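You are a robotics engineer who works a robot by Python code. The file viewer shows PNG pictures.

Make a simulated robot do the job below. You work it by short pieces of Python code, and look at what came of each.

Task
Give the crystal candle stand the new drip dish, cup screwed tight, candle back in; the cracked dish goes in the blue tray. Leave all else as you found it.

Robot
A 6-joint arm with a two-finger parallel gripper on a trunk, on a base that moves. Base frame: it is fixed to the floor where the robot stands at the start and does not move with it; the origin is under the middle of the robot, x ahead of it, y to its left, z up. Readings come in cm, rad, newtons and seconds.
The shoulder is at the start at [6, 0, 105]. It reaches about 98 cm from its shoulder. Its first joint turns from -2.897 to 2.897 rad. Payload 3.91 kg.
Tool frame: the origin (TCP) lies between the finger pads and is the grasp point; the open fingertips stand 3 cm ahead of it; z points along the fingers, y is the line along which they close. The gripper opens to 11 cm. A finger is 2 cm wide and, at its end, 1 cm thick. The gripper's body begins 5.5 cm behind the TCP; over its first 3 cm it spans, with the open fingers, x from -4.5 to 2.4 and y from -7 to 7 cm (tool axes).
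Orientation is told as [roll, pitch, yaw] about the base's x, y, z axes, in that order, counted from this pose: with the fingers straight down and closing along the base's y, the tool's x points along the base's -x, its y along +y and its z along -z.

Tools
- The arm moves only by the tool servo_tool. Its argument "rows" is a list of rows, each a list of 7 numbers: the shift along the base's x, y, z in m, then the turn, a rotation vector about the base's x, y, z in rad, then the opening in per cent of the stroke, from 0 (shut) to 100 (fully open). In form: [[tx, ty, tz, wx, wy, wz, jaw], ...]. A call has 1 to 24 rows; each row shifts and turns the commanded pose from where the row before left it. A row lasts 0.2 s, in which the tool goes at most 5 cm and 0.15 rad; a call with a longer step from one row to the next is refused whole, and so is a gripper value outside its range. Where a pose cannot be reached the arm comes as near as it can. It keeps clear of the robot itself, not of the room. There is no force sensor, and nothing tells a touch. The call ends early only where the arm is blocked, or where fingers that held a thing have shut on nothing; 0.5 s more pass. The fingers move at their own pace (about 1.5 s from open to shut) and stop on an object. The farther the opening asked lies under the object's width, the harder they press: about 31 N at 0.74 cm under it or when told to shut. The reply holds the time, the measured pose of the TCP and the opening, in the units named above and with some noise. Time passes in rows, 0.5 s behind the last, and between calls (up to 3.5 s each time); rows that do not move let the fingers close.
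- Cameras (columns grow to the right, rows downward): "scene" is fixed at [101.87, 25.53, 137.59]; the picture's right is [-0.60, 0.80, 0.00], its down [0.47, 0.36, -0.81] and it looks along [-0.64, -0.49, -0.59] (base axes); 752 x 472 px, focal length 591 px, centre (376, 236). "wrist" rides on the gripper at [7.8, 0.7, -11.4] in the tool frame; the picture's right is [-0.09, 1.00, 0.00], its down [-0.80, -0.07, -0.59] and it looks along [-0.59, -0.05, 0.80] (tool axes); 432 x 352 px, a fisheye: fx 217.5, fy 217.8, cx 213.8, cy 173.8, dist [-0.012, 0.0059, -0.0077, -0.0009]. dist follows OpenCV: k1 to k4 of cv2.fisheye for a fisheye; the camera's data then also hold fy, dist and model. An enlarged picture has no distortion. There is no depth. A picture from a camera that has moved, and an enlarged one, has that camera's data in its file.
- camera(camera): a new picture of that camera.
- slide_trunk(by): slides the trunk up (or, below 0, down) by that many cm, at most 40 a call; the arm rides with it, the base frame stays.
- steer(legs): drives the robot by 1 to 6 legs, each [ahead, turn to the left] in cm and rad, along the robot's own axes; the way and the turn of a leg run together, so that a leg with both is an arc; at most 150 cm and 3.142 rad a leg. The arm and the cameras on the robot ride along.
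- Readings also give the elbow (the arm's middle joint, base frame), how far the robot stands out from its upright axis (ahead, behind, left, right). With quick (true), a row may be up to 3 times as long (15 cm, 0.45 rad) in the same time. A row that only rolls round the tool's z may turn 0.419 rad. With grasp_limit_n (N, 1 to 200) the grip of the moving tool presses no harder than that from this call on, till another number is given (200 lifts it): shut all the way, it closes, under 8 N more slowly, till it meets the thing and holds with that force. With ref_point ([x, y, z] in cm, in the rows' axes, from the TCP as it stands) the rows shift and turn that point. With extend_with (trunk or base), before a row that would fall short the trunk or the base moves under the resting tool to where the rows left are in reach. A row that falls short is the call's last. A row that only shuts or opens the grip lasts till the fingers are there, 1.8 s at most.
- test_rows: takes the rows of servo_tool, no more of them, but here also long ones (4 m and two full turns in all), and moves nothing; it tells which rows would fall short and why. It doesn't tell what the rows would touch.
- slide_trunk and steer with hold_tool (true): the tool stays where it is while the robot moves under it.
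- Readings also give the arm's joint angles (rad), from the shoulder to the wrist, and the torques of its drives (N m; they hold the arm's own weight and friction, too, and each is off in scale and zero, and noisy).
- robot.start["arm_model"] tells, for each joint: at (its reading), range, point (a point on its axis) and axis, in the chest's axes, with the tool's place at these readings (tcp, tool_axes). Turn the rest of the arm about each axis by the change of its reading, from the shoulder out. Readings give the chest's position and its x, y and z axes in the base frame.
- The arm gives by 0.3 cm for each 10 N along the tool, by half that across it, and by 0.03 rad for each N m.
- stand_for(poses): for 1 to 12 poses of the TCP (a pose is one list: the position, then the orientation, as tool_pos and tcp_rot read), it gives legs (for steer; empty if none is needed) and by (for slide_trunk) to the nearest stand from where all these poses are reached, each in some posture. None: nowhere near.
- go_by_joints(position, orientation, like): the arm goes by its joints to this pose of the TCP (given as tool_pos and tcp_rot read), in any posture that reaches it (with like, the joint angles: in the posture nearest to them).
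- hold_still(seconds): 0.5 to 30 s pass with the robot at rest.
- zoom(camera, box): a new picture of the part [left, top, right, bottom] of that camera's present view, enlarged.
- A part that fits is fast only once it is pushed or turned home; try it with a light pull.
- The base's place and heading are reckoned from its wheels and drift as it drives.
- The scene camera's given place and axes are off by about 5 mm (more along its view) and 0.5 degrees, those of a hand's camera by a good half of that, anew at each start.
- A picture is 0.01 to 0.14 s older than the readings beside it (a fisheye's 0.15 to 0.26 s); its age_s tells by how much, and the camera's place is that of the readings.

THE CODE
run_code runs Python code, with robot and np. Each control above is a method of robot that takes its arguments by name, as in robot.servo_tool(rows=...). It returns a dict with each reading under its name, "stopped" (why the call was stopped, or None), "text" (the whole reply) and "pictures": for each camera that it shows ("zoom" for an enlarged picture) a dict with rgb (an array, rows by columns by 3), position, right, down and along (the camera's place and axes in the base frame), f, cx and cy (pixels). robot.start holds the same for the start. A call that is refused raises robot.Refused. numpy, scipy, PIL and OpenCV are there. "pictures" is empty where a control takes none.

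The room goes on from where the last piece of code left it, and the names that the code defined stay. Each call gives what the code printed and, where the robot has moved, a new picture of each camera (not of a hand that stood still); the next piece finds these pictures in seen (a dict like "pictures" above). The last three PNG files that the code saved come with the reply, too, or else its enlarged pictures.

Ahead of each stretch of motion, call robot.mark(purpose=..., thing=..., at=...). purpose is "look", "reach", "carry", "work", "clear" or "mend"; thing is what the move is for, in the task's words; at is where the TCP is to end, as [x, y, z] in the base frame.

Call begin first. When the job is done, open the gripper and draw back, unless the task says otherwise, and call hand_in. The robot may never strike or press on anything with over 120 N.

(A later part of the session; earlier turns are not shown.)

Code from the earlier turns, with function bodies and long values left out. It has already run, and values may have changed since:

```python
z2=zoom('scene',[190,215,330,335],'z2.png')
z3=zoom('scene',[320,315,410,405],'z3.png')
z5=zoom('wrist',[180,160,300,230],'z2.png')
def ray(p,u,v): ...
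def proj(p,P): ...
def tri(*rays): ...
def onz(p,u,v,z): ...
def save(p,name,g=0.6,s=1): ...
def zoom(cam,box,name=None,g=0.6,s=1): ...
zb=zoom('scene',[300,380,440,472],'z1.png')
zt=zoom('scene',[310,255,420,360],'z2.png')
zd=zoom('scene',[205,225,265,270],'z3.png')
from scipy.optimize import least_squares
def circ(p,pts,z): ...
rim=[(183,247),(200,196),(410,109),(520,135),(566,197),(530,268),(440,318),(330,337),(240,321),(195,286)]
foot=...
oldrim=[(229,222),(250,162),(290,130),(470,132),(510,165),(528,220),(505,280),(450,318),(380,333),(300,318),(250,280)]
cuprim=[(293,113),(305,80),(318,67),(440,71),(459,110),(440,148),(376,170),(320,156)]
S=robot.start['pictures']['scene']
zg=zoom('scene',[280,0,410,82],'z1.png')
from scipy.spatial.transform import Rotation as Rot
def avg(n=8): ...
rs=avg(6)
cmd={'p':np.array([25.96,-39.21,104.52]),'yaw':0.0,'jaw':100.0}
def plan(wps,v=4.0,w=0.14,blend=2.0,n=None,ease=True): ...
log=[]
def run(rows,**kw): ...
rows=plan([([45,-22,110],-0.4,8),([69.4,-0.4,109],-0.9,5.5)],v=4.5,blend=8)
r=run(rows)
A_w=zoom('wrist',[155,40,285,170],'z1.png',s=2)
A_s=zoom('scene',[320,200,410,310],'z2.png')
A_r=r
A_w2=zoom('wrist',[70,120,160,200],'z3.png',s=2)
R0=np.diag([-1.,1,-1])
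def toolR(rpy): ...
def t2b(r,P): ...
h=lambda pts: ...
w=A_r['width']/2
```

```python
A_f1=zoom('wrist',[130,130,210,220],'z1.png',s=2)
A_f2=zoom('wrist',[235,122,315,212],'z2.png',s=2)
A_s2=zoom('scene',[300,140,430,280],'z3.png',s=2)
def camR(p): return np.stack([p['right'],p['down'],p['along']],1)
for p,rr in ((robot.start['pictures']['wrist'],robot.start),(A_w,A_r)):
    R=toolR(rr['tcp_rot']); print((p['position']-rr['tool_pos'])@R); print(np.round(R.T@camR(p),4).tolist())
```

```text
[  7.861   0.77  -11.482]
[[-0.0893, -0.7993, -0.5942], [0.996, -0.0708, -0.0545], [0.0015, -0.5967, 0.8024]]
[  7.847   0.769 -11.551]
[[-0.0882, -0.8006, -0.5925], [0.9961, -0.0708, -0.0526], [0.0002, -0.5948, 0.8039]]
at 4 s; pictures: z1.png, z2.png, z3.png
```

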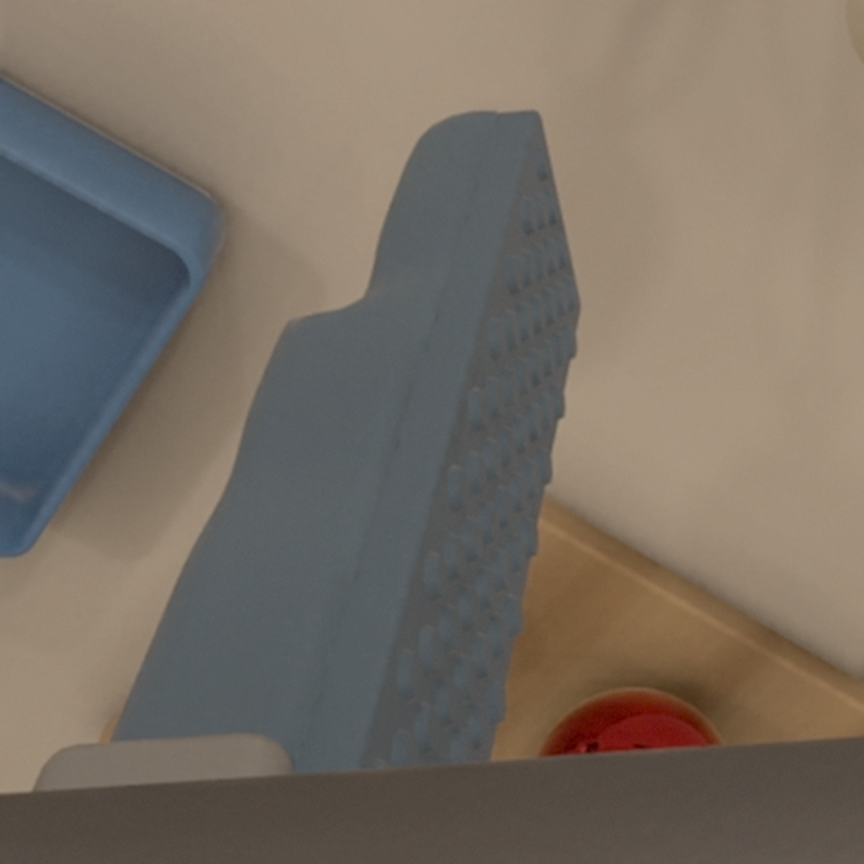

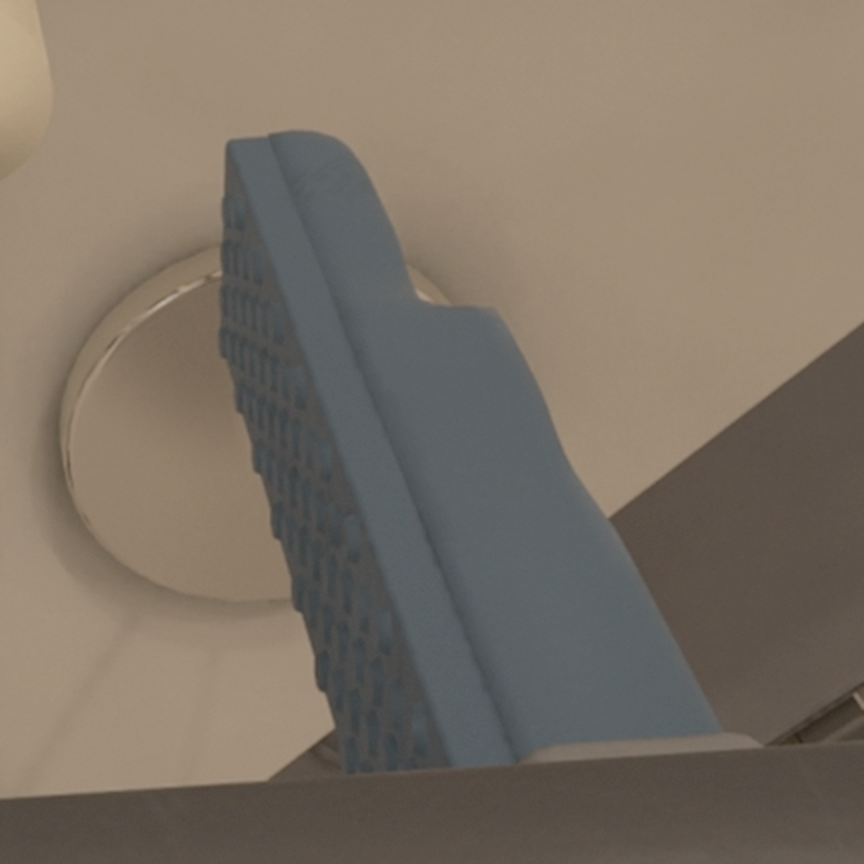

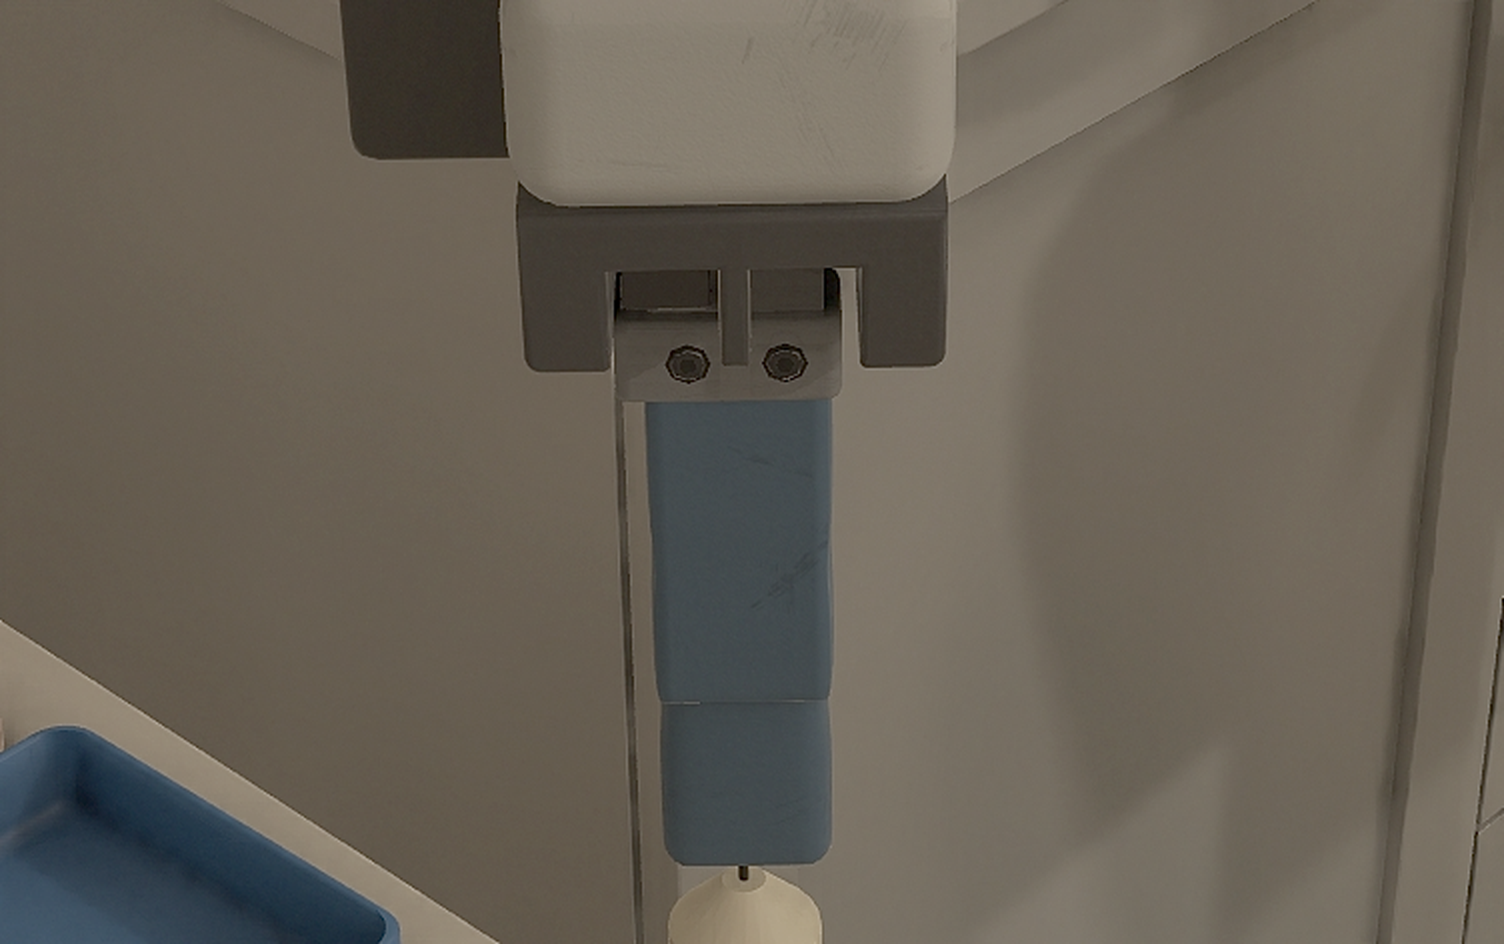

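```python
pairs=[(robot.start['pictures']['wrist'],robot.start),(A_w,A_r)]
def mount():
    ps=[(p['position']-rr['tool_pos'])@toolR(rr['tcp_rot']) for p,rr in pairs]
    Rs=Rot.from_matrix([toolR(rr['tcp_rot']).T@camR(p) for p,rr in pairs]).mean().as_matrix()
    return np.mean(ps,0),Rs
Mp,MR=mount()
def tool_of(p):
    R=camR(p)@MR.T; return p['position']-R@Mp,R
def rpy_of(p): return Rot.from_matrix(tool_of(p)[1]@R0).as_euler('xyz')
PAR={}; OBS={}
def par(n,v,s=100.): PAR[n]=[np.atleast_1d(np.array(v,float)),np.atleast_1d(np.array(v,float)),s]
par('sp',[0,0,0],np.array([.4,.4,.7]));par('sr',[0,0,0],0.007);par('wp',[0,0,0],np.array([.25,.25,.4]));par('wr',[0,0,0],0.004)
def V(): return {k:(v[0] if len(v[0])>1 else v[0][0]) for k,v in PAR.items()}
def fix(p,v=None):
    v=v or V(); k='s' if abs(p['position'][2]-137.59)<1e-3 and abs(p['position'][0]-101.87)<1e-3 else 'w'
    R=camR(p); R2=R@Rot.from_rotvec(v[k+'r']).as_matrix()
    q={a:b for a,b in p.items()}; q['position']=p['position']+R@v[k+'p']; q['right'],q['down'],q['along']=R2.T
    return q
def opt(name,p,uv,fn,s=1.):
    uv=np.atleast_2d(np.array(uv,float)); OBS[name]=lambda v:((proj(fix(p,v),fn(v))-uv)/s).ravel()
def cres(q,pts,C,r,n=(0,0,1)):
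    pts=np.array(pts,float);n=np.array(n,float);C=np.array(C,float)
    def rad(pts):
        d=q['along']+np.outer((pts[:,0]-q['cx'])/q['f'],q['right'])+np.outer((pts[:,1]-q['cy'])/q['f'],q['down'])
        t=((C-q['position'])@n)/(d@n); return np.linalg.norm(q['position']+d*t[:,None]-C,axis=1)
    a=rad(pts);g=np.hypot(rad(pts+[.1,0])-a,rad(pts+[0,.1])-a)*10
    return (a-r)/g
def ocirc(name,p,pts,fn,s=1.):
    OBS[name]=lambda v:cres(fix(p,v),pts,*fn(v))/s
def TB(p,P):
    o,R=tool_of(p); return o+np.atleast_2d(P)@R.T
def solve(show=True):
    ks=list(PAR);sz=np.cumsum([0]+[len(PAR[k][0]) for k in ks])
    def un(x): return {k:(x[sz[i]:sz[i+1]] if sz[i+1]-sz[i]>1 else x[sz[i]]) for i,k in enumerate(ks)}
    def f(x):
        v=un(x); return np.concatenate([np.atleast_1d(o(v)) for o in OBS.values()]+[(x[sz[i]:sz[i+1]]-PAR[k][1])/PAR[k][2] for i,k in enumerate(ks)])
    s=least_squares(f,np.concatenate([PAR[k][0] for k in ks]),x_scale='jac')
    sd=np.sqrt(np.diag(np.linalg.inv(s.jac.T@s.jac)))
    for i,k in enumerate(ks):
        PAR[k][0]=s.x[sz[i]:sz[i+1]]
        if show is True or (show and k in show): print(k,np.round(PAR[k][0],4).tolist(),'+-',np.round(sd[sz[i]:sz[i+1]],3).tolist())
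    v=V(); print({k:round(float(np.sqrt(np.mean(np.square(o(v))))),1) for k,o in OBS.items()})
W0=robot.start['pictures']['wrist']
par('L',2.9,0.3);par('hw',0.97,0.05);par('e',0.04,0.04);par('Lo',2.85,0.3)
OBS['LLo']=lambda v:(v['L']-v['Lo']-0.08)/0.06
wA=2.75
opt('Af1',A_f1,h([(538,110),(581,305)]),lambda v:TB(A_w,[[v['hw'],-wA-v['e'],v['L']],[-v['hw'],-wA-v['e'],v['L']]]),2)
opt('Af2',A_f2,h([(228,138),(221,350)]),lambda v:TB(A_w,[[v['hw'],wA+v['e'],v['L']],[-v['hw'],wA+v['e'],v['L']]]),np.array([[2,2],[2,6]]))
opt('W0f',W0,h([(290,287),(585,265)]),lambda v:TB(W0,[[v['hw'],-5.5-v['e'],v['L']],[v['hw'],5.5+v['e'],v['L']]]),0.8)
opt('As',A_s2,h([(748,864)]),lambda v:TB(A_w,[[0,wA+0.95,v['Lo']]]),np.array([1,2.5]))
opt('S0',zg,[(246,308),(204,325),(492,405)],lambda v:TB(W0,[[v['hw'],-5.5-v['e'],v['L']],[-v['hw'],-5.5-v['e'],v['L']],[-v['hw'],5.5+v['e'],v['L']]]),2)
par('st',[70,0]);par('zf',79.5);par('rf',5.5);par('zd',92.5);par('rd',2.9);par('zc',95.5);par('rc',1.6);par('wick',[70,0,104]);par('nd',[55,-38.5]);par('znd',80.2);par('znh',79.2);par('corner',[48.6,-45,78.7])
ocirc('s_foot',zb,foot,lambda v:([*v['st'],v['zf']],v['rf']),3)
ocirc('s_dish',z3,oldrim,lambda v:([*v['st'],v['zd']],v['rd']),1.5)
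ocirc('s_cup',z3,cuprim,lambda v:([*v['st'],v['zc']],v['rc']),1)
ocirc('A_foot',A_w,h([(244,305),(290,180),(420,115),(550,180),(595,300),(565,410),(290,435)]),lambda v:([*v['st'],v['zf']],v['rf']),1.5)
ocirc('A_dish',A_w,h([(305,430),(330,355),(425,301),(520,335),(557,430),(520,520),(380,550),(325,505)]),lambda v:([*v['st'],v['zd']],v['rd']),.7)
ocirc('A_cup',A_w,h([(359,480),(380,427),(435,401),(490,424),(512,478),(498,522),(382,535)]),lambda v:([*v['st'],v['zc']],v['rc']),.7)
opt('s_wick',zt,[(370,68)],lambda v:v['wick'],1);opt('A_wick',A_w,h([(451,656)]),lambda v:v['wick'],.7)
ocirc('s_nd',zd,rim,lambda v:([*v['nd'],v['znd']],v['rd']),2)
for n,p,uv,s in (('s',zd,(383,261),1.5),('A',A_w2,(299/2,601/2),.8),('0',z5,(164.5,244.5),.8)): opt(n+'_nh',p,[uv],lambda v:[*v['nd'],v['znh']],s)
for n,p,uv,s in (('s',z2,(290,28),4),('A',A_w2,(80/2,636/2),2),('0',z5,(63,177),2)): opt(n+'_co',p,[uv],lambda v:v['corner'],s)
solve()
print(tool_of(A_w)[0],rpy_of(A_w),tool_of(W0)[0],rpy_of(W0))
```

```text
sp [0.149, 0.1915, -1.2519] +- [0.06, 0.161, 0.195]
sr [-0.0045, -0.0023, -0.0004] +- [0.001, 0.001, 0.001]
wp [-0.4043, -0.2468, 0.0168] +- [0.035, 0.103, 0.148]
wr [0.0007, -0.0018, 0.0055] +- [0.002, 0.002, 0.002]
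L [2.8352] +- [0.169]
hw [0.955] +- [0.019]
e [0.0754] +- [0.018]
Lo [2.7475] +- [0.17]
st [69.9518, 0.0088] +- [0.028, 0.031]
zf [79.1089] +- [0.219]
rf [5.5306] +- [0.026]
zd [91.8107] +- [0.184]
rd [2.9432] +- [0.01]
zc [94.829] +- [0.179]
rc [1.6007] +- [0.008]
wick [69.9474, -0.0119, 103.3595] +- [0.026, 0.029, 0.173]
nd [55.2068, -38.9635] +- [0.068, 0.066]
znd [79.2744] +- [0.187]
znh [78.4544] +- [0.188]
corner [48.9552, -45.4637, 77.7671] +- [0.11, 0.125, 0.223]
{'LLo': 0.1, 'Af1': 0.3, 'Af2': 0.6, 'W0f': 0.8, 'As': 0.2, 'S0': 0.5, 's_foot': 0.6, 's_dish': 0.6, 's_cup': 0.5, 'A_foot': 0.5, 'A_dish': 0.6, 'A_cup': 0.9, 's_wick': 0.2, 'A_wick': 0.2, 's_nd': 0.7, 's_nh': 0.5, 'A_nh': 0.3, '0_nh': 0.1, 's_co': 0.2, 'A_co': 0.4, '0_co': 0.3}
[ 69.437  -0.328 108.884] [-0.002  0.005 -0.899] [ 25.965 -39.222 104.495] [-0.001 -0.    -0.001]
at 4 s; pictures: none, as the robot has not moved
```

```python
r=run(plan([([69.91,-0.07,106.5],None,4.5),([69.91,-0.07,101.1],None,3.6)],v=2.5))
B_w=zoom('wrist',[150,60,290,210],'z1.png',s=2); pairs.append((B_w,r))
B_s=zoom('scene',[320,270,410,390],'z2.png',s=2)
print(tool_of(B_w)[0],rpy_of(B_w))
```

```text
cmd [ 69.91  -0.07 101.1 ] -0.9 | t 5.1 [69.89, 0.01, 100.98] [-0.003, 0.004, -0.9] w 3.6 stopped None
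   q [0.0, 0.7, 0.0, 1.292, 0.0, 1.155, 0.901] tau [-1.04, -23.38, 0.07, -10.28, -0.1, -0.19, 0.1] chest [0.07, 0.18, 105.16]
[ 69.827  -0.061 101.075] [-0.004  0.006 -0.9  ]
at 5 s; pictures: scene, wrist, z1.png, z2.png
```

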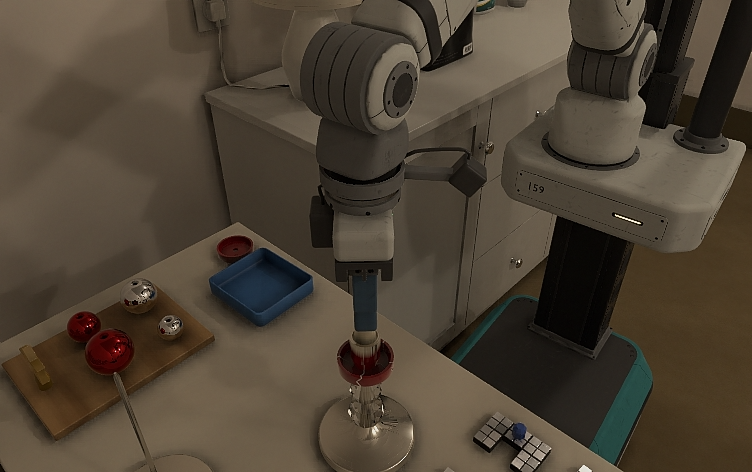

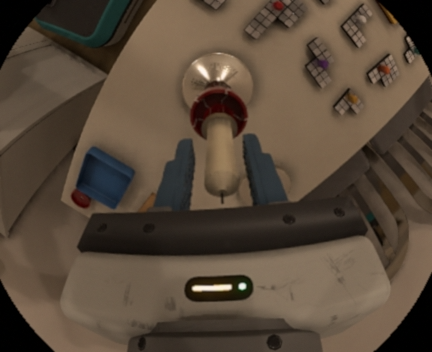

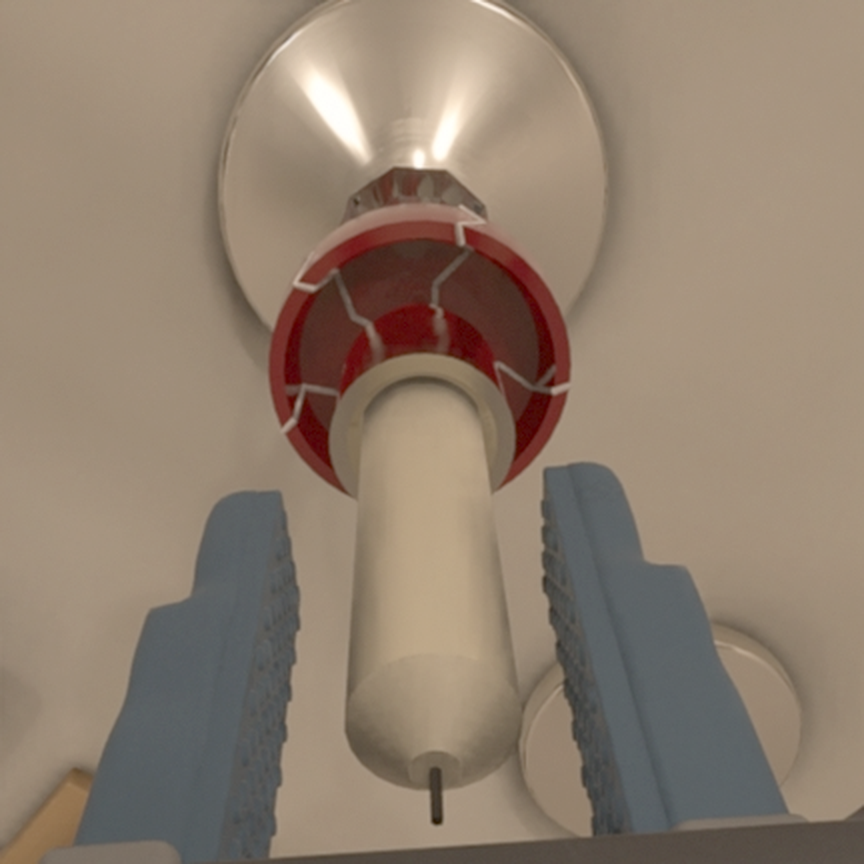

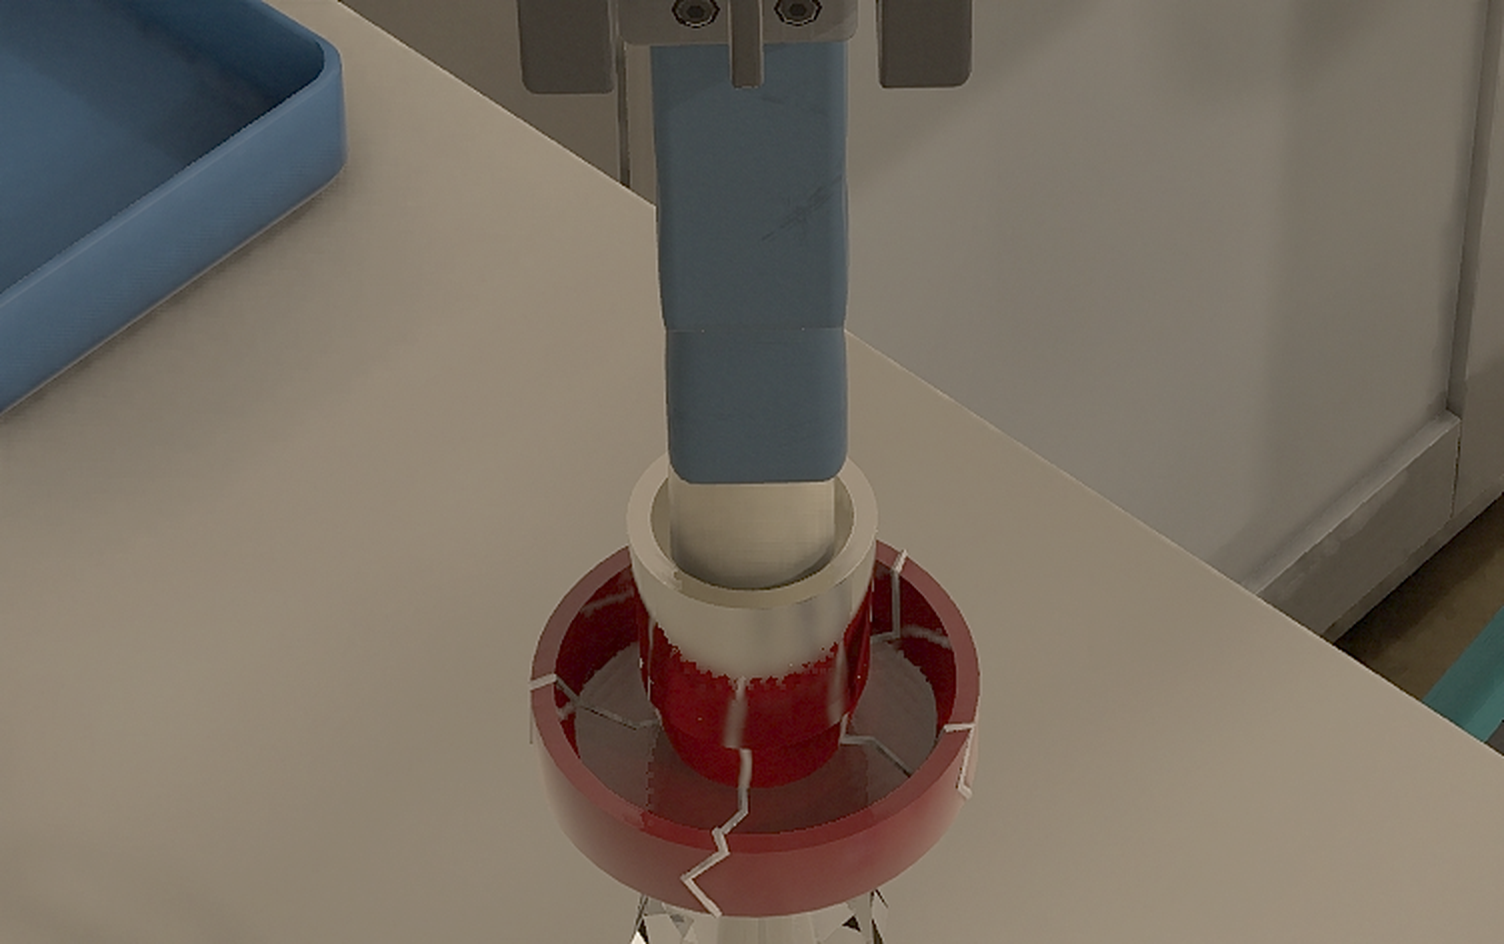

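```python
Mp,MR=mount()
ocirc('B_foot',B_w,h([(221,185),(255,70),(325,3),(500,5),(575,75),(607,180),(572,305),(270,325)]),lambda v:([*v['st'],v['zf']],v['rf']),1.5)
ocirc('B_dish',B_w,h([(269,365),(318,260),(420,221),(525,262),(571,362),(545,447),(500,489),(350,496),(300,457)]),lambda v:([*v['st'],v['zd']],v['rd']),.7)
ocirc('B_cup',B_w,h([(329,442),(355,381),(422,353),(488,378),(516,440),(500,488),(350,497)]),lambda v:([*v['st'],v['zc']],v['rc']),.7)
opt('B_wick',B_w,h([(435,770)]),lambda v:v['wick'],.7)
opt('Bf',B_w,h([(281,490),(544,467)]),lambda v:TB(B_w,[[v['hw'],-1.8-v['e'],v['L']],[v['hw'],1.8+v['e'],v['L']]]),1)
opt('Bs',B_s,h([(758,483)]),lambda v:TB(B_w,[[0,1.8+0.95,v['Lo']]]),np.array([1,2.5]))
solve()
print(tool_of(B_w)[0])
r=run([[0.001,0.0005,0,0,0,0,28],[0,0,0,0,0,0,0],[0,0,0,0,0,0,0]],grasp_limit_n=15)
C_w=zoom('wrist',[150,60,290,210]); pairs.append((C_w,r)); print(tool_of(C_w)[0],rpy_of(C_w))
assert 1.6<r['width']<2.3
robot.mark(purpose='carry',thing='candle',at=[72,-16,87])
x,y,z=cmd['p']
r=run(plan([([x,y,106],None,None)],v=1.5))
D_w=zoom('wrist',[150,50,290,200],'z1.png',s=2); pairs.append((D_w,r)); print(tool_of(D_w)[0],rpy_of(D_w))
D_s=zoom('scene',[320,270,410,390],'z2.png',s=2)
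```

```text
sp [0.1966, 0.2735, -1.0043] +- [0.053, 0.153, 0.162]
sr [-0.003, -0.0035, 0.0018] +- [0.001, 0.001, 0.001]
wp [-0.3609, -0.2943, -0.0197] +- [0.022, 0.101, 0.14]
wr [-0.0031, -0.0027, 0.0063] +- [0.001, 0.001, 0.001]
L [2.7747] +- [0.168]
hw [0.9535] +- [0.017]
e [0.0747] +- [0.014]
Lo [2.7301] +- [0.168]
st [69.9916, -0.013] +- [0.016, 0.02]
zf [79.3185] +- [0.197]
rf [5.5025] +- [0.021]
zd [91.9286] +- [0.173]
rd [2.926] +- [0.008]
zc [94.9232] +- [0.171]
rc [1.5986] +- [0.006]
wick [69.9648, -0.0063, 103.3753] +- [0.019, 0.022, 0.168]
nd [55.2255, -38.9363] +- [0.053, 0.054]
znd [79.4401] +- [0.179]
znh [78.6346] +- [0.18]
corner [48.9852, -45.459, 77.947] +- [0.102, 0.121, 0.216]
{'LLo': 0.6, 'Af1': 0.2, 'Af2': 0.6, 'W0f': 0.8, 'As': 0.9, 'S0': 0.5, 's_foot': 0.9, 's_dish': 0.6, 's_cup': 0.8, 'A_foot': 0.5, 'A_dish': 0.7, 'A_cup': 0.8, 's_wick': 0.8, 'A_wick': 0.4, 's_nd': 0.6, 's_nh': 0.6, 'A_nh': 0.7, '0_nh': 0.7, 's_co': 0.3, 'A_co': 0.4, '0_co': 0.3, 'B_foot': 0.6, 'B_dish': 0.7, 'B_cup': 0.5, 'B_wick': 0.6, 'Bf': 0.1, 'Bs': 1.3}
[ 69.848  -0.037 101.043]
cmd [ 70.01  -0.02 101.1 ] -0.9 | t 6.4 [70.03, 0.02, 101.07] [0.005, 0.005, -0.899] w 2.02 stopped None
   q [0.002, 0.7, 0.0, 1.29, 0.007, 1.152, 0.897] tau [-0.95, -22.82, 0.07, -10.18, 0.01, -0.21, 0.1] chest [0.06, 0.18, 105.16]
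[ 69.957   0.159 100.887] [ 0.004  0.006 -0.9  ]
cmd [ 70.01  -0.02 106.  ] -0.9 | t 7.9 [69.99, -0.02, 105.96] [0.005, 0.005, -0.899] w 2.03 stopped None
   q [0.002, 0.665, 0.0, 1.216, 0.007, 1.26, 0.897] tau [-1.29, -23.23, 0.05, -10.5, -0.1, -0.15, 0.13] chest [0.07, 0.18, 105.16]
[ 70.127   0.023 105.896] [ 0.003  0.005 -0.9  ]
at 8 s; pictures: scene, wrist, z1.png, z2.png
```

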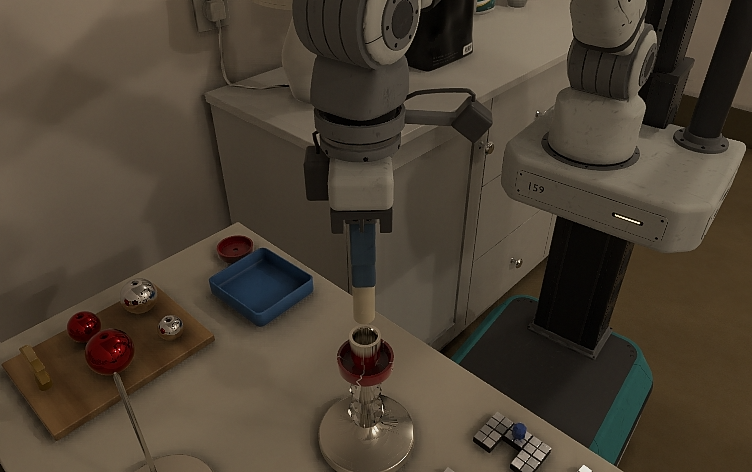

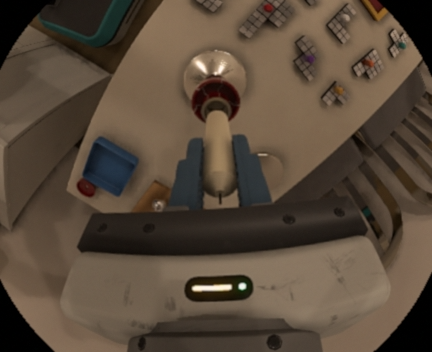

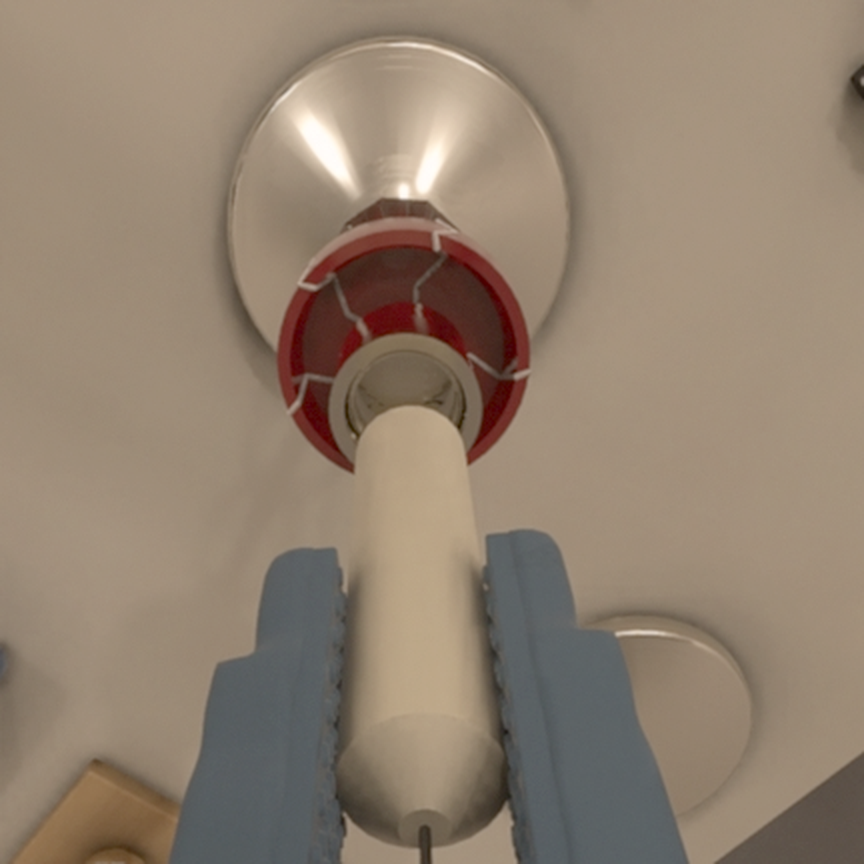

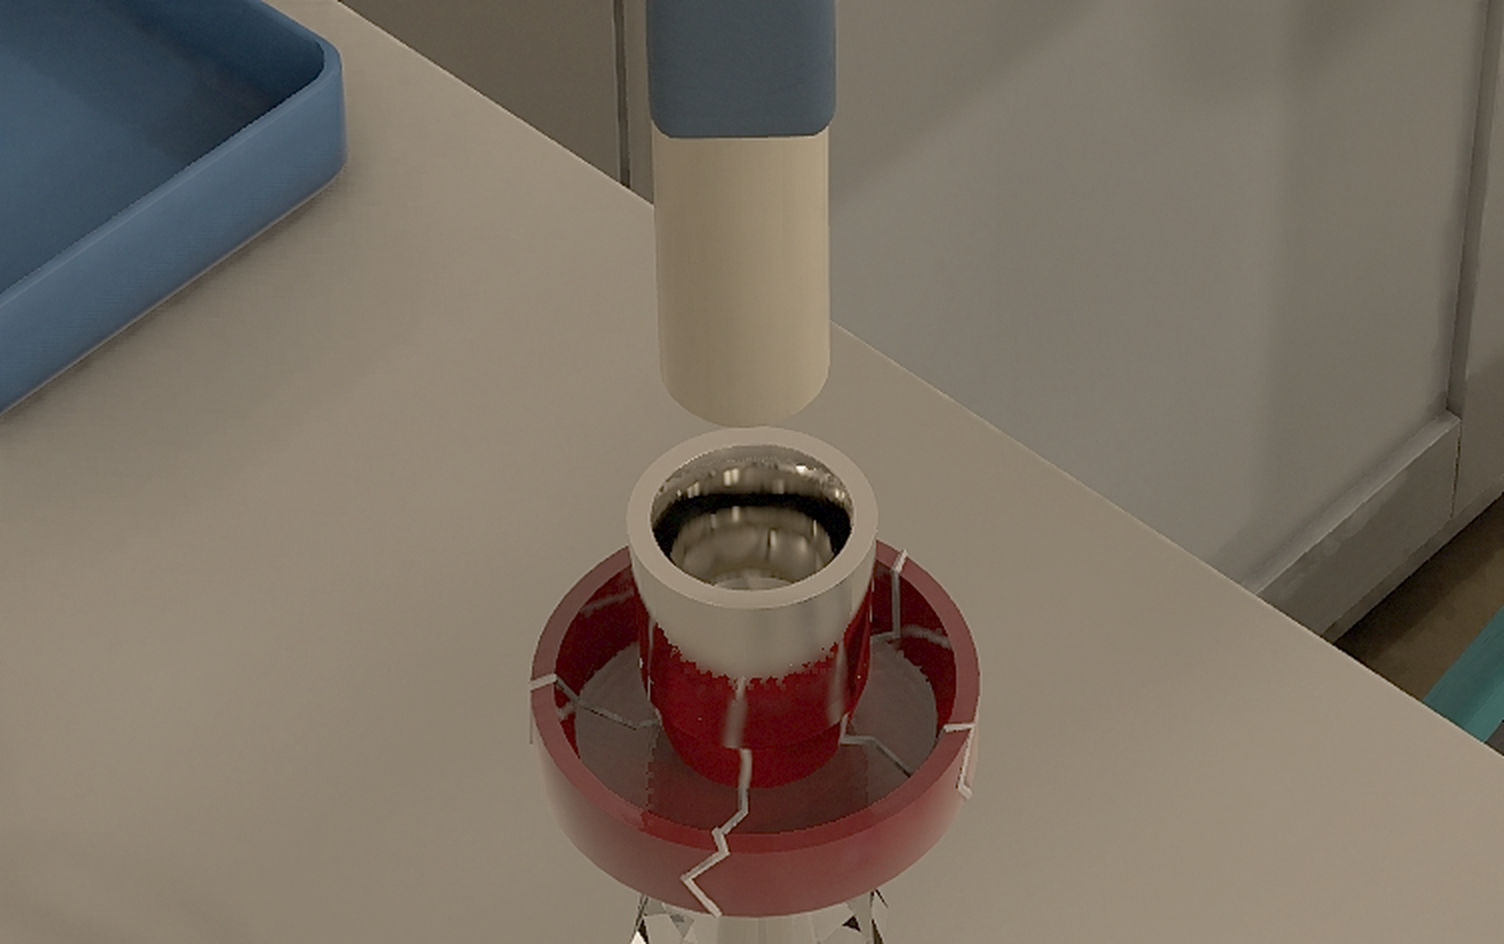

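```python
Mp,MR=mount(); Mp0,MR0=Mp.copy(),MR.copy()
def view(name,rr,*pics):
    par('T'+name,list(rr['tool_pos'])+list(rr['tcp_rot']),np.array([.04]*3+[.001]*3))
    for p in pics: p['view']=name
_v={}
def tool_of(p,v=None):
    v=v or _v.get('v') or V(); t=v['T'+p['view']]; return t[:3],toolR(t[3:])
def fix(p,v=None):
    v=v or V(); _v['v']=v; q=dict(p)
    if abs(p['position'][2]-137.59)<1e-3 and abs(p['position'][0]-101.87)<1e-3:
        R=camR(p);o=p['position'];k='s'
    else:
        o,R=tool_of(p,v);o=o+R@Mp0;R=R@MR0;k='w'
    q['position']=o+R@v[k+'p']; q['right'],q['down'],q['along']=(R@Rot.from_rotvec(v[k+'r']).as_matrix()).T
    return q
view('0',robot.start,W0,z5); view('A',A_r,A_w,A_w2,A_f1,A_f2); view('B',pairs[2][1],B_w); view('C',pairs[3][1],C_w); view('D',pairs[4][1],D_w)
ocirc('D_foot',D_w,h([(229,220),(265,105),(395,40),(520,92),(569,210),(530,335),(280,365)]),lambda v:([*v['st'],v['zf']],v['rf']),1.5)
ocirc('D_dish',D_w,h([(277,360),(318,267),(403,230),(490,264),(530,352),(505,430),(468,465),(354,475),(305,436)]),lambda v:([*v['st'],v['zd']],v['rd']),.7)
ocirc('D_cup',D_w,h([(328,409),(351,356),(405,333),(460,354),(483,406),(467,452),(354,463)]),lambda v:([*v['st'],v['zc']],v['rc']),.7)
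opt('Df',D_w,h([(337,547),(486,535)]),lambda v:TB(D_w,[[v['hw'],-1.01-v['e'],v['L']],[v['hw'],1.01+v['e'],v['L']]]),1)
opt('Ds',D_s,h([(743,137)]),lambda v:TB(D_w,[[0,1.01+0.95,v['Lo']]]),np.array([1,2.5]))
par('cb',[0,0,8.3]);par('rcan',1.05)
ocirc('D_cb',D_w,h([(356,445),(375,419),(411,405),(447,417),(464,442)]),lambda v:(TB(D_w,v['cb'])[0],v['rcan']),.7)
ocirc('Ds_cb',D_s,h([(661,375),(690,412),(745,427),(800,410),(828,375)]),lambda v:(TB(D_w,v['cb'])[0],v['rcan']),1)
par('zt',78)
ocirc('s_ndb',zd,[(200,338),(250,380),(330,399)],lambda v:([*v['nd'],v['zt']],v['rd']),3)
OBS['zt']=lambda v:(v['zt']-v['corner'][2]-0.05)/0.1
solve()
```

```text
sp [0.1441, 0.2469, -1.1533] +- [0.07, 0.157, 0.194]
sr [-0.0034, -0.0025, 0.0006] +- [0.001, 0.001, 0.001]
wp [-0.4233, -0.2328, -0.0724] +- [0.026, 0.101, 0.141]
wr [-0.0008, -0.001, 0.0067] +- [0.002, 0.001, 0.002]
L [2.8298] +- [0.168]
hw [0.9544] +- [0.017]
e [0.0839] +- [0.012]
Lo [2.7859] +- [0.169]
st [69.9878, -0.0012] +- [0.028, 0.03]
zf [79.2238] +- [0.213]
rf [5.5405] +- [0.024]
zd [91.8937] +- [0.179]
rd [2.936] +- [0.009]
zc [94.8951] +- [0.175]
rc [1.6063] +- [0.007]
wick [69.9599, -0.0127, 103.3565] +- [0.029, 0.031, 0.17]
nd [55.1923, -38.9694] +- [0.067, 0.072]
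znd [79.3532] +- [0.19]
znh [78.5391] +- [0.191]
corner [48.9329, -45.3987, 77.9765] +- [0.113, 0.127, 0.205]
T0 [25.9686, -39.2142, 104.5329, -0.0001, 0.0007, 0.0] +- [0.039, 0.039, 0.039, 0.001, 0.001, 0.001]
TA [69.4617, -0.3365, 108.8743, -0.0022, 0.0034, -0.9004] +- [0.026, 0.026, 0.032, 0.001, 0.001, 0.001]
TB [69.8468, -0.0258, 101.0532, -0.0037, 0.0041, -0.8999] +- [0.025, 0.026, 0.033, 0.001, 0.001, 0.001]
TC [70.03, 0.02, 101.07, 0.005, 0.005, -0.899] +- [0.04, 0.04, 0.04, 0.001, 0.001, 0.001]
TD [69.9902, 0.0126, 105.8594, 0.0053, 0.0057, -0.8991] +- [0.026, 0.026, 0.033, 0.001, 0.001, 0.001]
cb [-0.0898, -0.0136, 8.243] +- [0.021, 0.021, 0.176]
rcan [1.0747] +- [0.015]
zt [78.0995] +- [0.195]
{'LLo': 0.6, 'Af1': 0.3, 'Af2': 0.6, 'W0f': 0.9, 'As': 0.8, 'S0': 0.4, 's_foot': 0.8, 's_dish': 0.6, 's_cup': 0.9, 'A_foot': 0.4, 'A_dish': 0.6, 'A_cup': 0.6, 's_wick': 0.9, 'A_wick': 0.5, 's_nd': 0.6, 's_nh': 0.5, 'A_nh': 0.3, '0_nh': 0.2, 's_co': 0.2, 'A_co': 0.4, '0_co': 0.7, 'B_foot': 0.7, 'B_dish': 0.6, 'B_cup': 0.3, 'B_wick': 0.9, 'Bf': 0.1, 'Bs': 1.2, 'D_foot': 1.3, 'D_dish': 0.9, 'D_cup': 0.9, 'Df': 0.2, 'Ds': 1.0, 'D_cb': 0.6, 'Ds_cb': 0.8, 's_ndb': 0.5, 'zt': 0.7}
at 8 s; pictures: none, as the robot has not moved
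```

```python
robot.mark(purpose='carry',thing='candle',at=[72,-17,86.3])
r=run(plan([([71.2,-10,105.5],-1.3,None),([72,-17,95],-1.8,None),([72,-17,87.1],-1.9,None)],v=3.5,blend=[5,4]))
E_w=zoom('wrist',[150,50,290,200],'z1.png',s=2); E_r=r; view('E',r,E_w)
u,v_=proj(fix(S),[72,-17,81])[0]
E_s=zoom('scene',[int(u-45),int(v_-45),int(u+45),int(v_+45)],'z2.png',s=2)
```

```text
cmd [ 72.  -17.   87.1] -1.9 | t 10.6 [71.96, -16.87, 87.1] [0.004, -0.005, -1.897] w 2.03 stopped None
   q [0.25, 0.962, 0.0, 1.19, -0.007, 0.988, 1.649] tau [-1.63, -26.63, 0.17, -9.93, -0.05, -0.19, 0.15] chest [0.08, 0.17, 105.16]
at 11 s; pictures: scene, wrist, z1.png, z2.png
```

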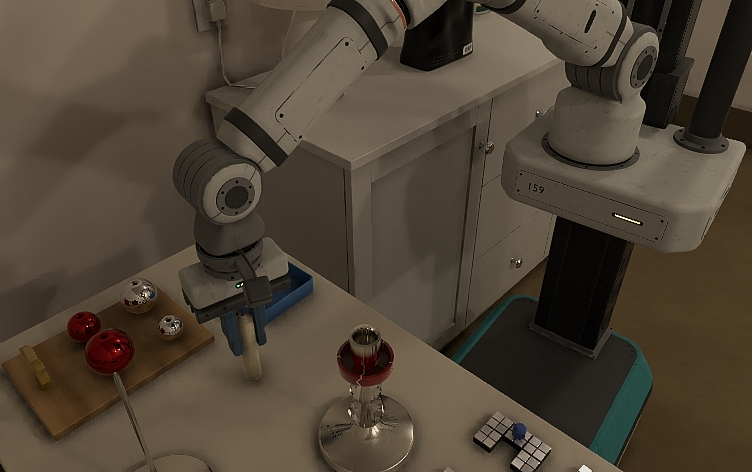

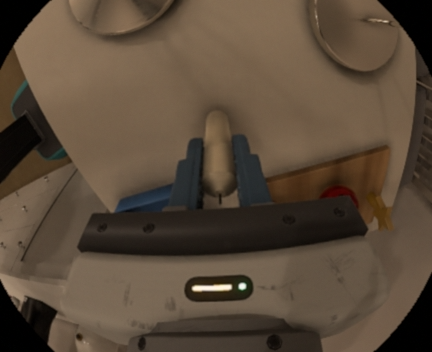

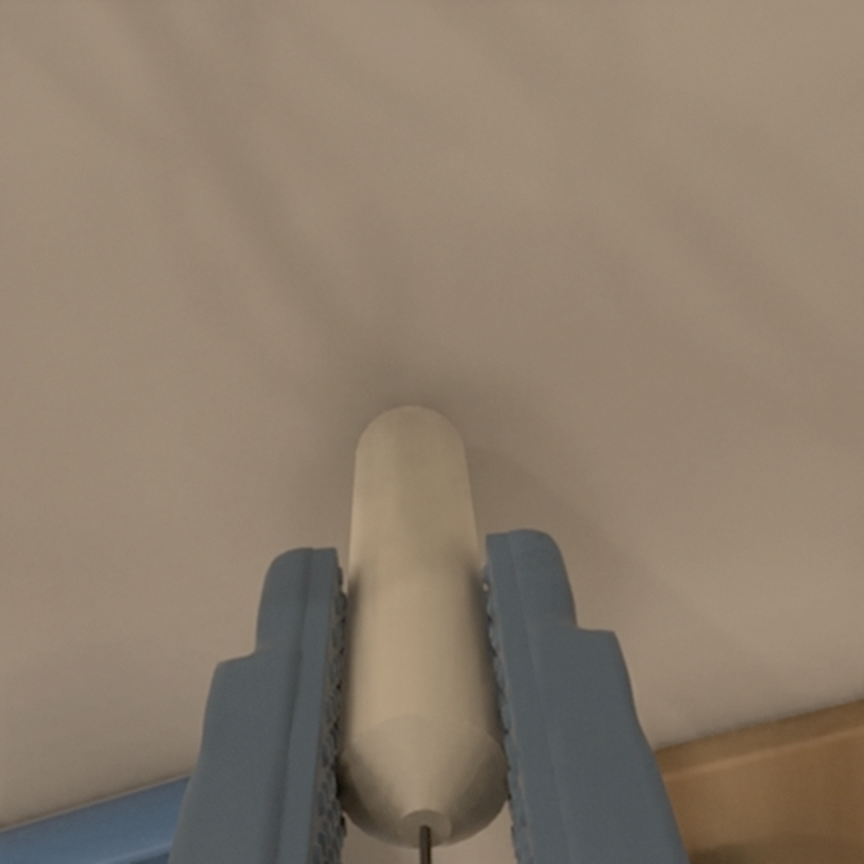

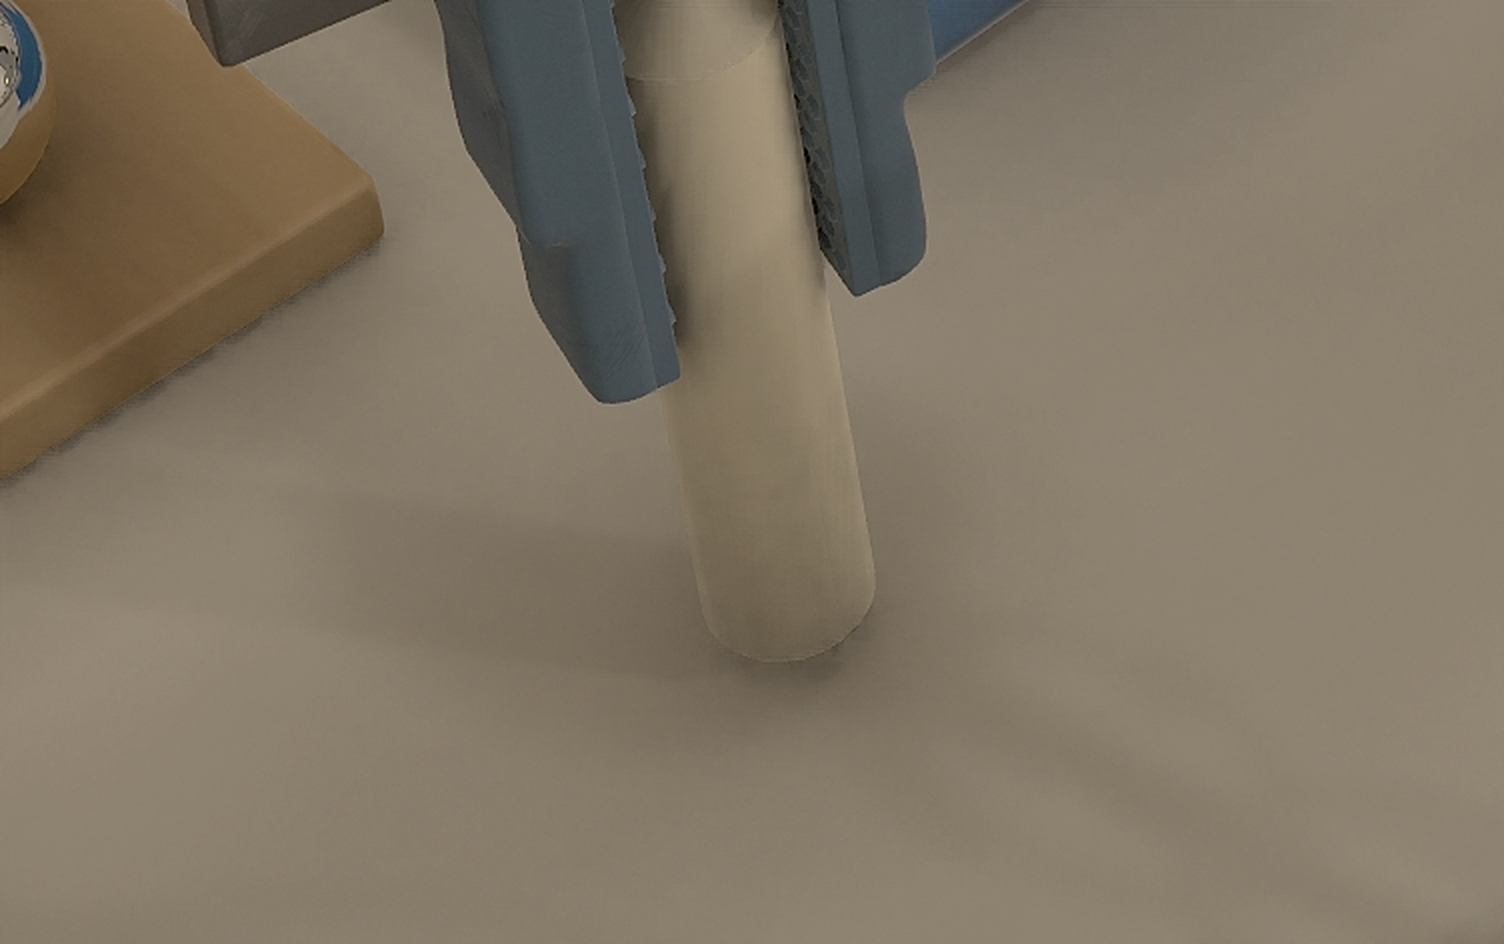

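```python
ocirc('Es_cb',E_s,h([(704,618),(730,651),(780,662),(835,645),(868,612),(875,585)]),lambda v:(TB(E_w,v['cb'])[0],v['rcan']),1)
opt('Es',E_s,h([(681,377),(856,297)]),lambda v:TB(E_w,[[v['hw'],1.01+v['e'],v['L']],[v['hw'],-1.01-v['e'],v['L']]]),1.5)
solve(['st','zt','cb','L','TE','zc'])
v=V(); zz=v['zt']+v['cb'][2]; print(zz)
r=run(plan([([72,-17,zz-0.1],None,None)],v=0.5))
F_s=zoom('scene',[int(u-45),int(v_-45),int(u+45),int(v_+45)],'z2.png',s=2)
```

```text
L [2.8296] +- [0.168]
st [69.9993, -0.009] +- [0.026, 0.026]
zc [94.8562] +- [0.171]
cb [-0.0916, -0.019, 8.309] +- [0.021, 0.017, 0.172]
zt [78.0809] +- [0.191]
TE [71.9382, -16.8585, 87.1038, 0.0039, -0.0049, -1.897] +- [0.034, 0.032, 0.036, 0.001, 0.001, 0.001]
{'LLo': 0.8, 'Af1': 0.4, 'Af2': 0.6, 'W0f': 0.8, 'As': 0.8, 'S0': 0.4, 's_foot': 0.8, 's_dish': 0.6, 's_cup': 0.9, 'A_foot': 0.4, 'A_dish': 0.6, 'A_cup': 0.6, 's_wick': 0.8, 'A_wick': 0.5, 's_nd': 0.6, 's_nh': 0.5, 'A_nh': 0.2, '0_nh': 0.4, 's_co': 0.2, 'A_co': 0.4, '0_co': 0.7, 'B_foot': 0.7, 'B_dish': 0.6, 'B_cup': 0.3, 'B_wick': 0.8, 'Bf': 0.1, 'Bs': 1.2, 'D_foot': 1.3, 'D_dish': 0.9, 'D_cup': 0.9, 'Df': 0.2, 'Ds': 1.1, 'D_cb': 0.7, 'Ds_cb': 0.8, 's_ndb': 0.5, 'zt': 0.7, 'Es_cb': 0.4, 'Es': 0.3}
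86.38989834201037
cmd [ 72.   -17.    86.29] -1.9 | t 11.6 [71.87, -16.93, 86.57] [0.003, -0.002, -1.903] w 2.03 stopped None
   q [0.251, 0.97, 0.0, 1.19, -0.002, 0.979, 1.653] tau [-1.16, -22.51, 0.03, -7.74, -0.12, -0.48, 0.13] chest [0.01, 0.19, 105.18]
at 12 s; pictures: scene, wrist, z2.png
```

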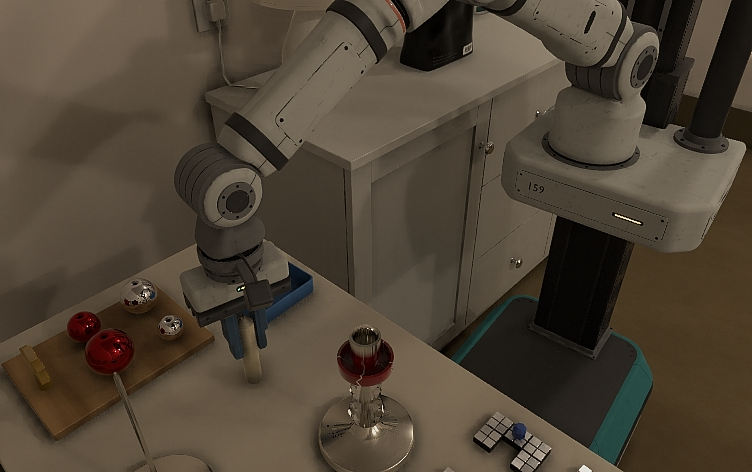

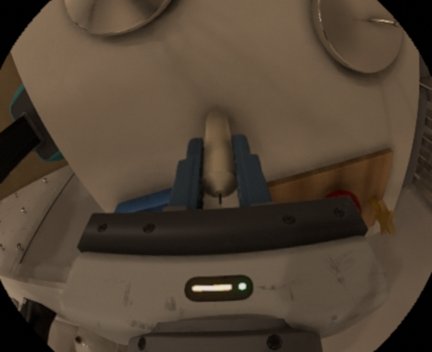

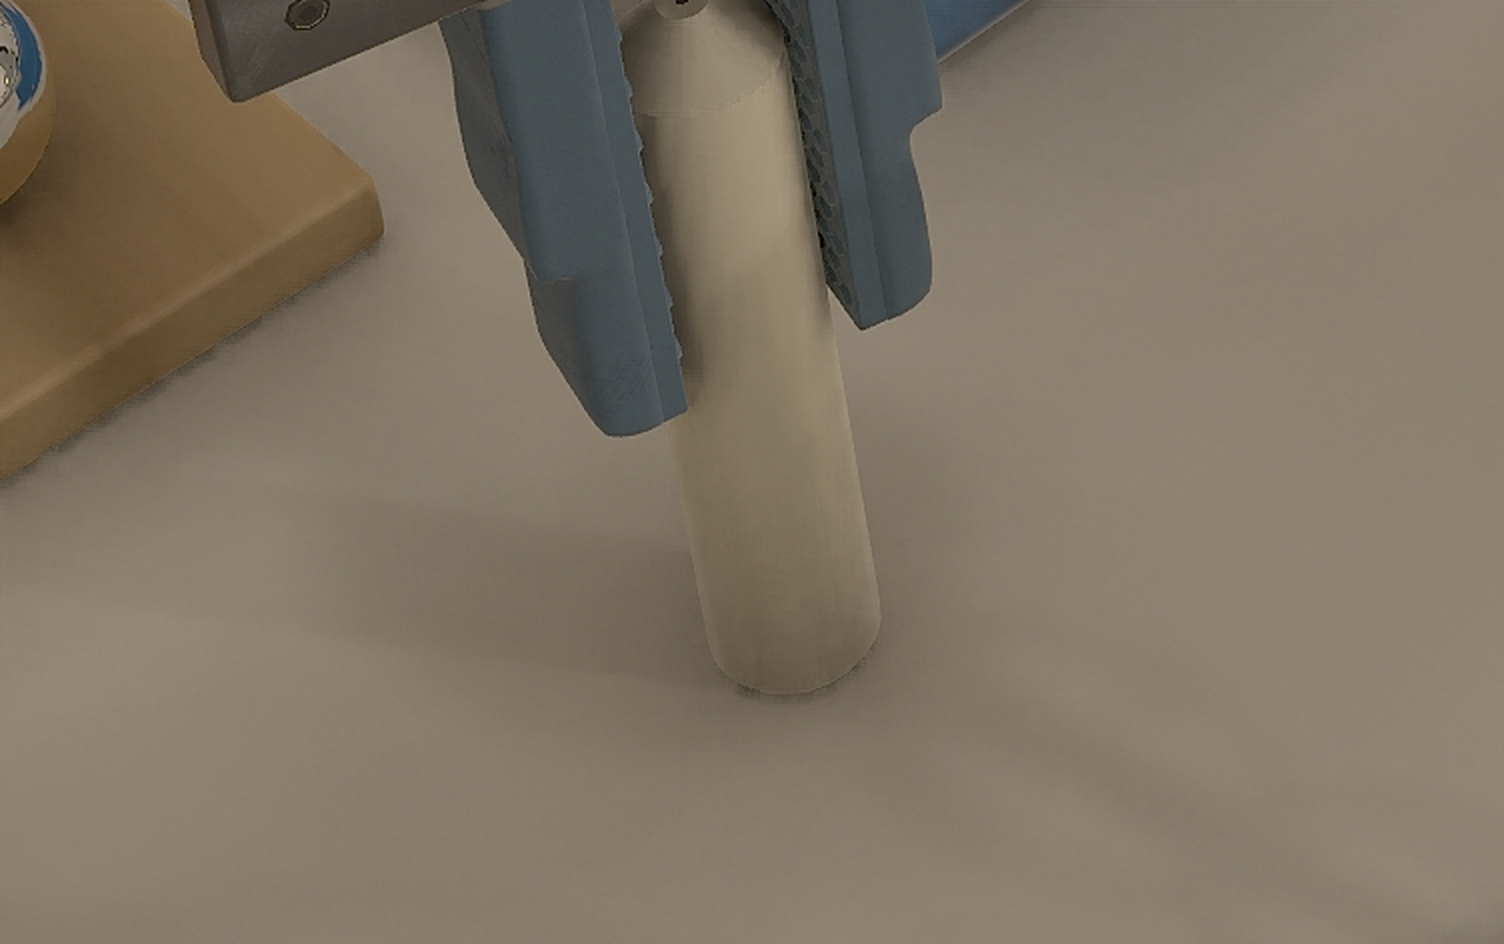

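```python
OBS['touch']=lambda v:(v['zt']+v['cb'][2]-86.56)/0.04
candle_set=dict(p=np.array(r['tool_pos']),cmd=cmd['p'].copy(),yaw=cmd['yaw'])
robot.mark(purpose='clear',thing='candle',at=[72,-17,94])
r=run([[-0.0005,0.0003,0.0015,0,0,0,19],[0,0,0,0,0,0,30],[0,0,0.003,0,0,0,40],[0,0,0.012,0,0,0,45],[0,0,0.025,0,0,0,47],[0,0,0.03,0,0,0,47]])
robot.mark(purpose='reach',thing='cup',at=[70,0,95.4])
r=run(plan([([71.9,-16.5,100.5],-2.05,None),([70,0,99.3],-2.9,5.2)],v=3.5,blend=6))
G_w=zoom('wrist',[150,60,290,210],'z1.png',s=2); G_r=r; view('G',r,G_w)
G_s=zoom('scene',[320,285,410,390],'z2.png',s=2)
```

```text
cmd [ 71.95 -16.97  93.44] -1.9 | t 13.4 [71.77, -16.86, 93.57] [0.001, -0.002, -1.903] w 5.14 stopped None
   q [0.251, 0.88, 0.0, 1.166, -0.002, 1.094, 1.653] tau [-1.4, -25.72, 0.01, -10.2, -0.1, -0.14, 0.14] chest [0.08, 0.18, 105.16]
cmd [70.   0.  99.3] -2.9 | t 15.8 [69.91, -0.04, 99.22] [0.002, 0.001, -2.906] w 5.14 stopped None
   q [-0.002, 0.712, 0.0, 1.318, -0.003, 1.11, 2.908] tau [-0.66, -23.58, 0.03, -10.26, -0.07, -0.13, 0.07] chest [0.09, 0.19, 105.16]
at 16 s; pictures: scene, wrist, z1.png, z2.png
```

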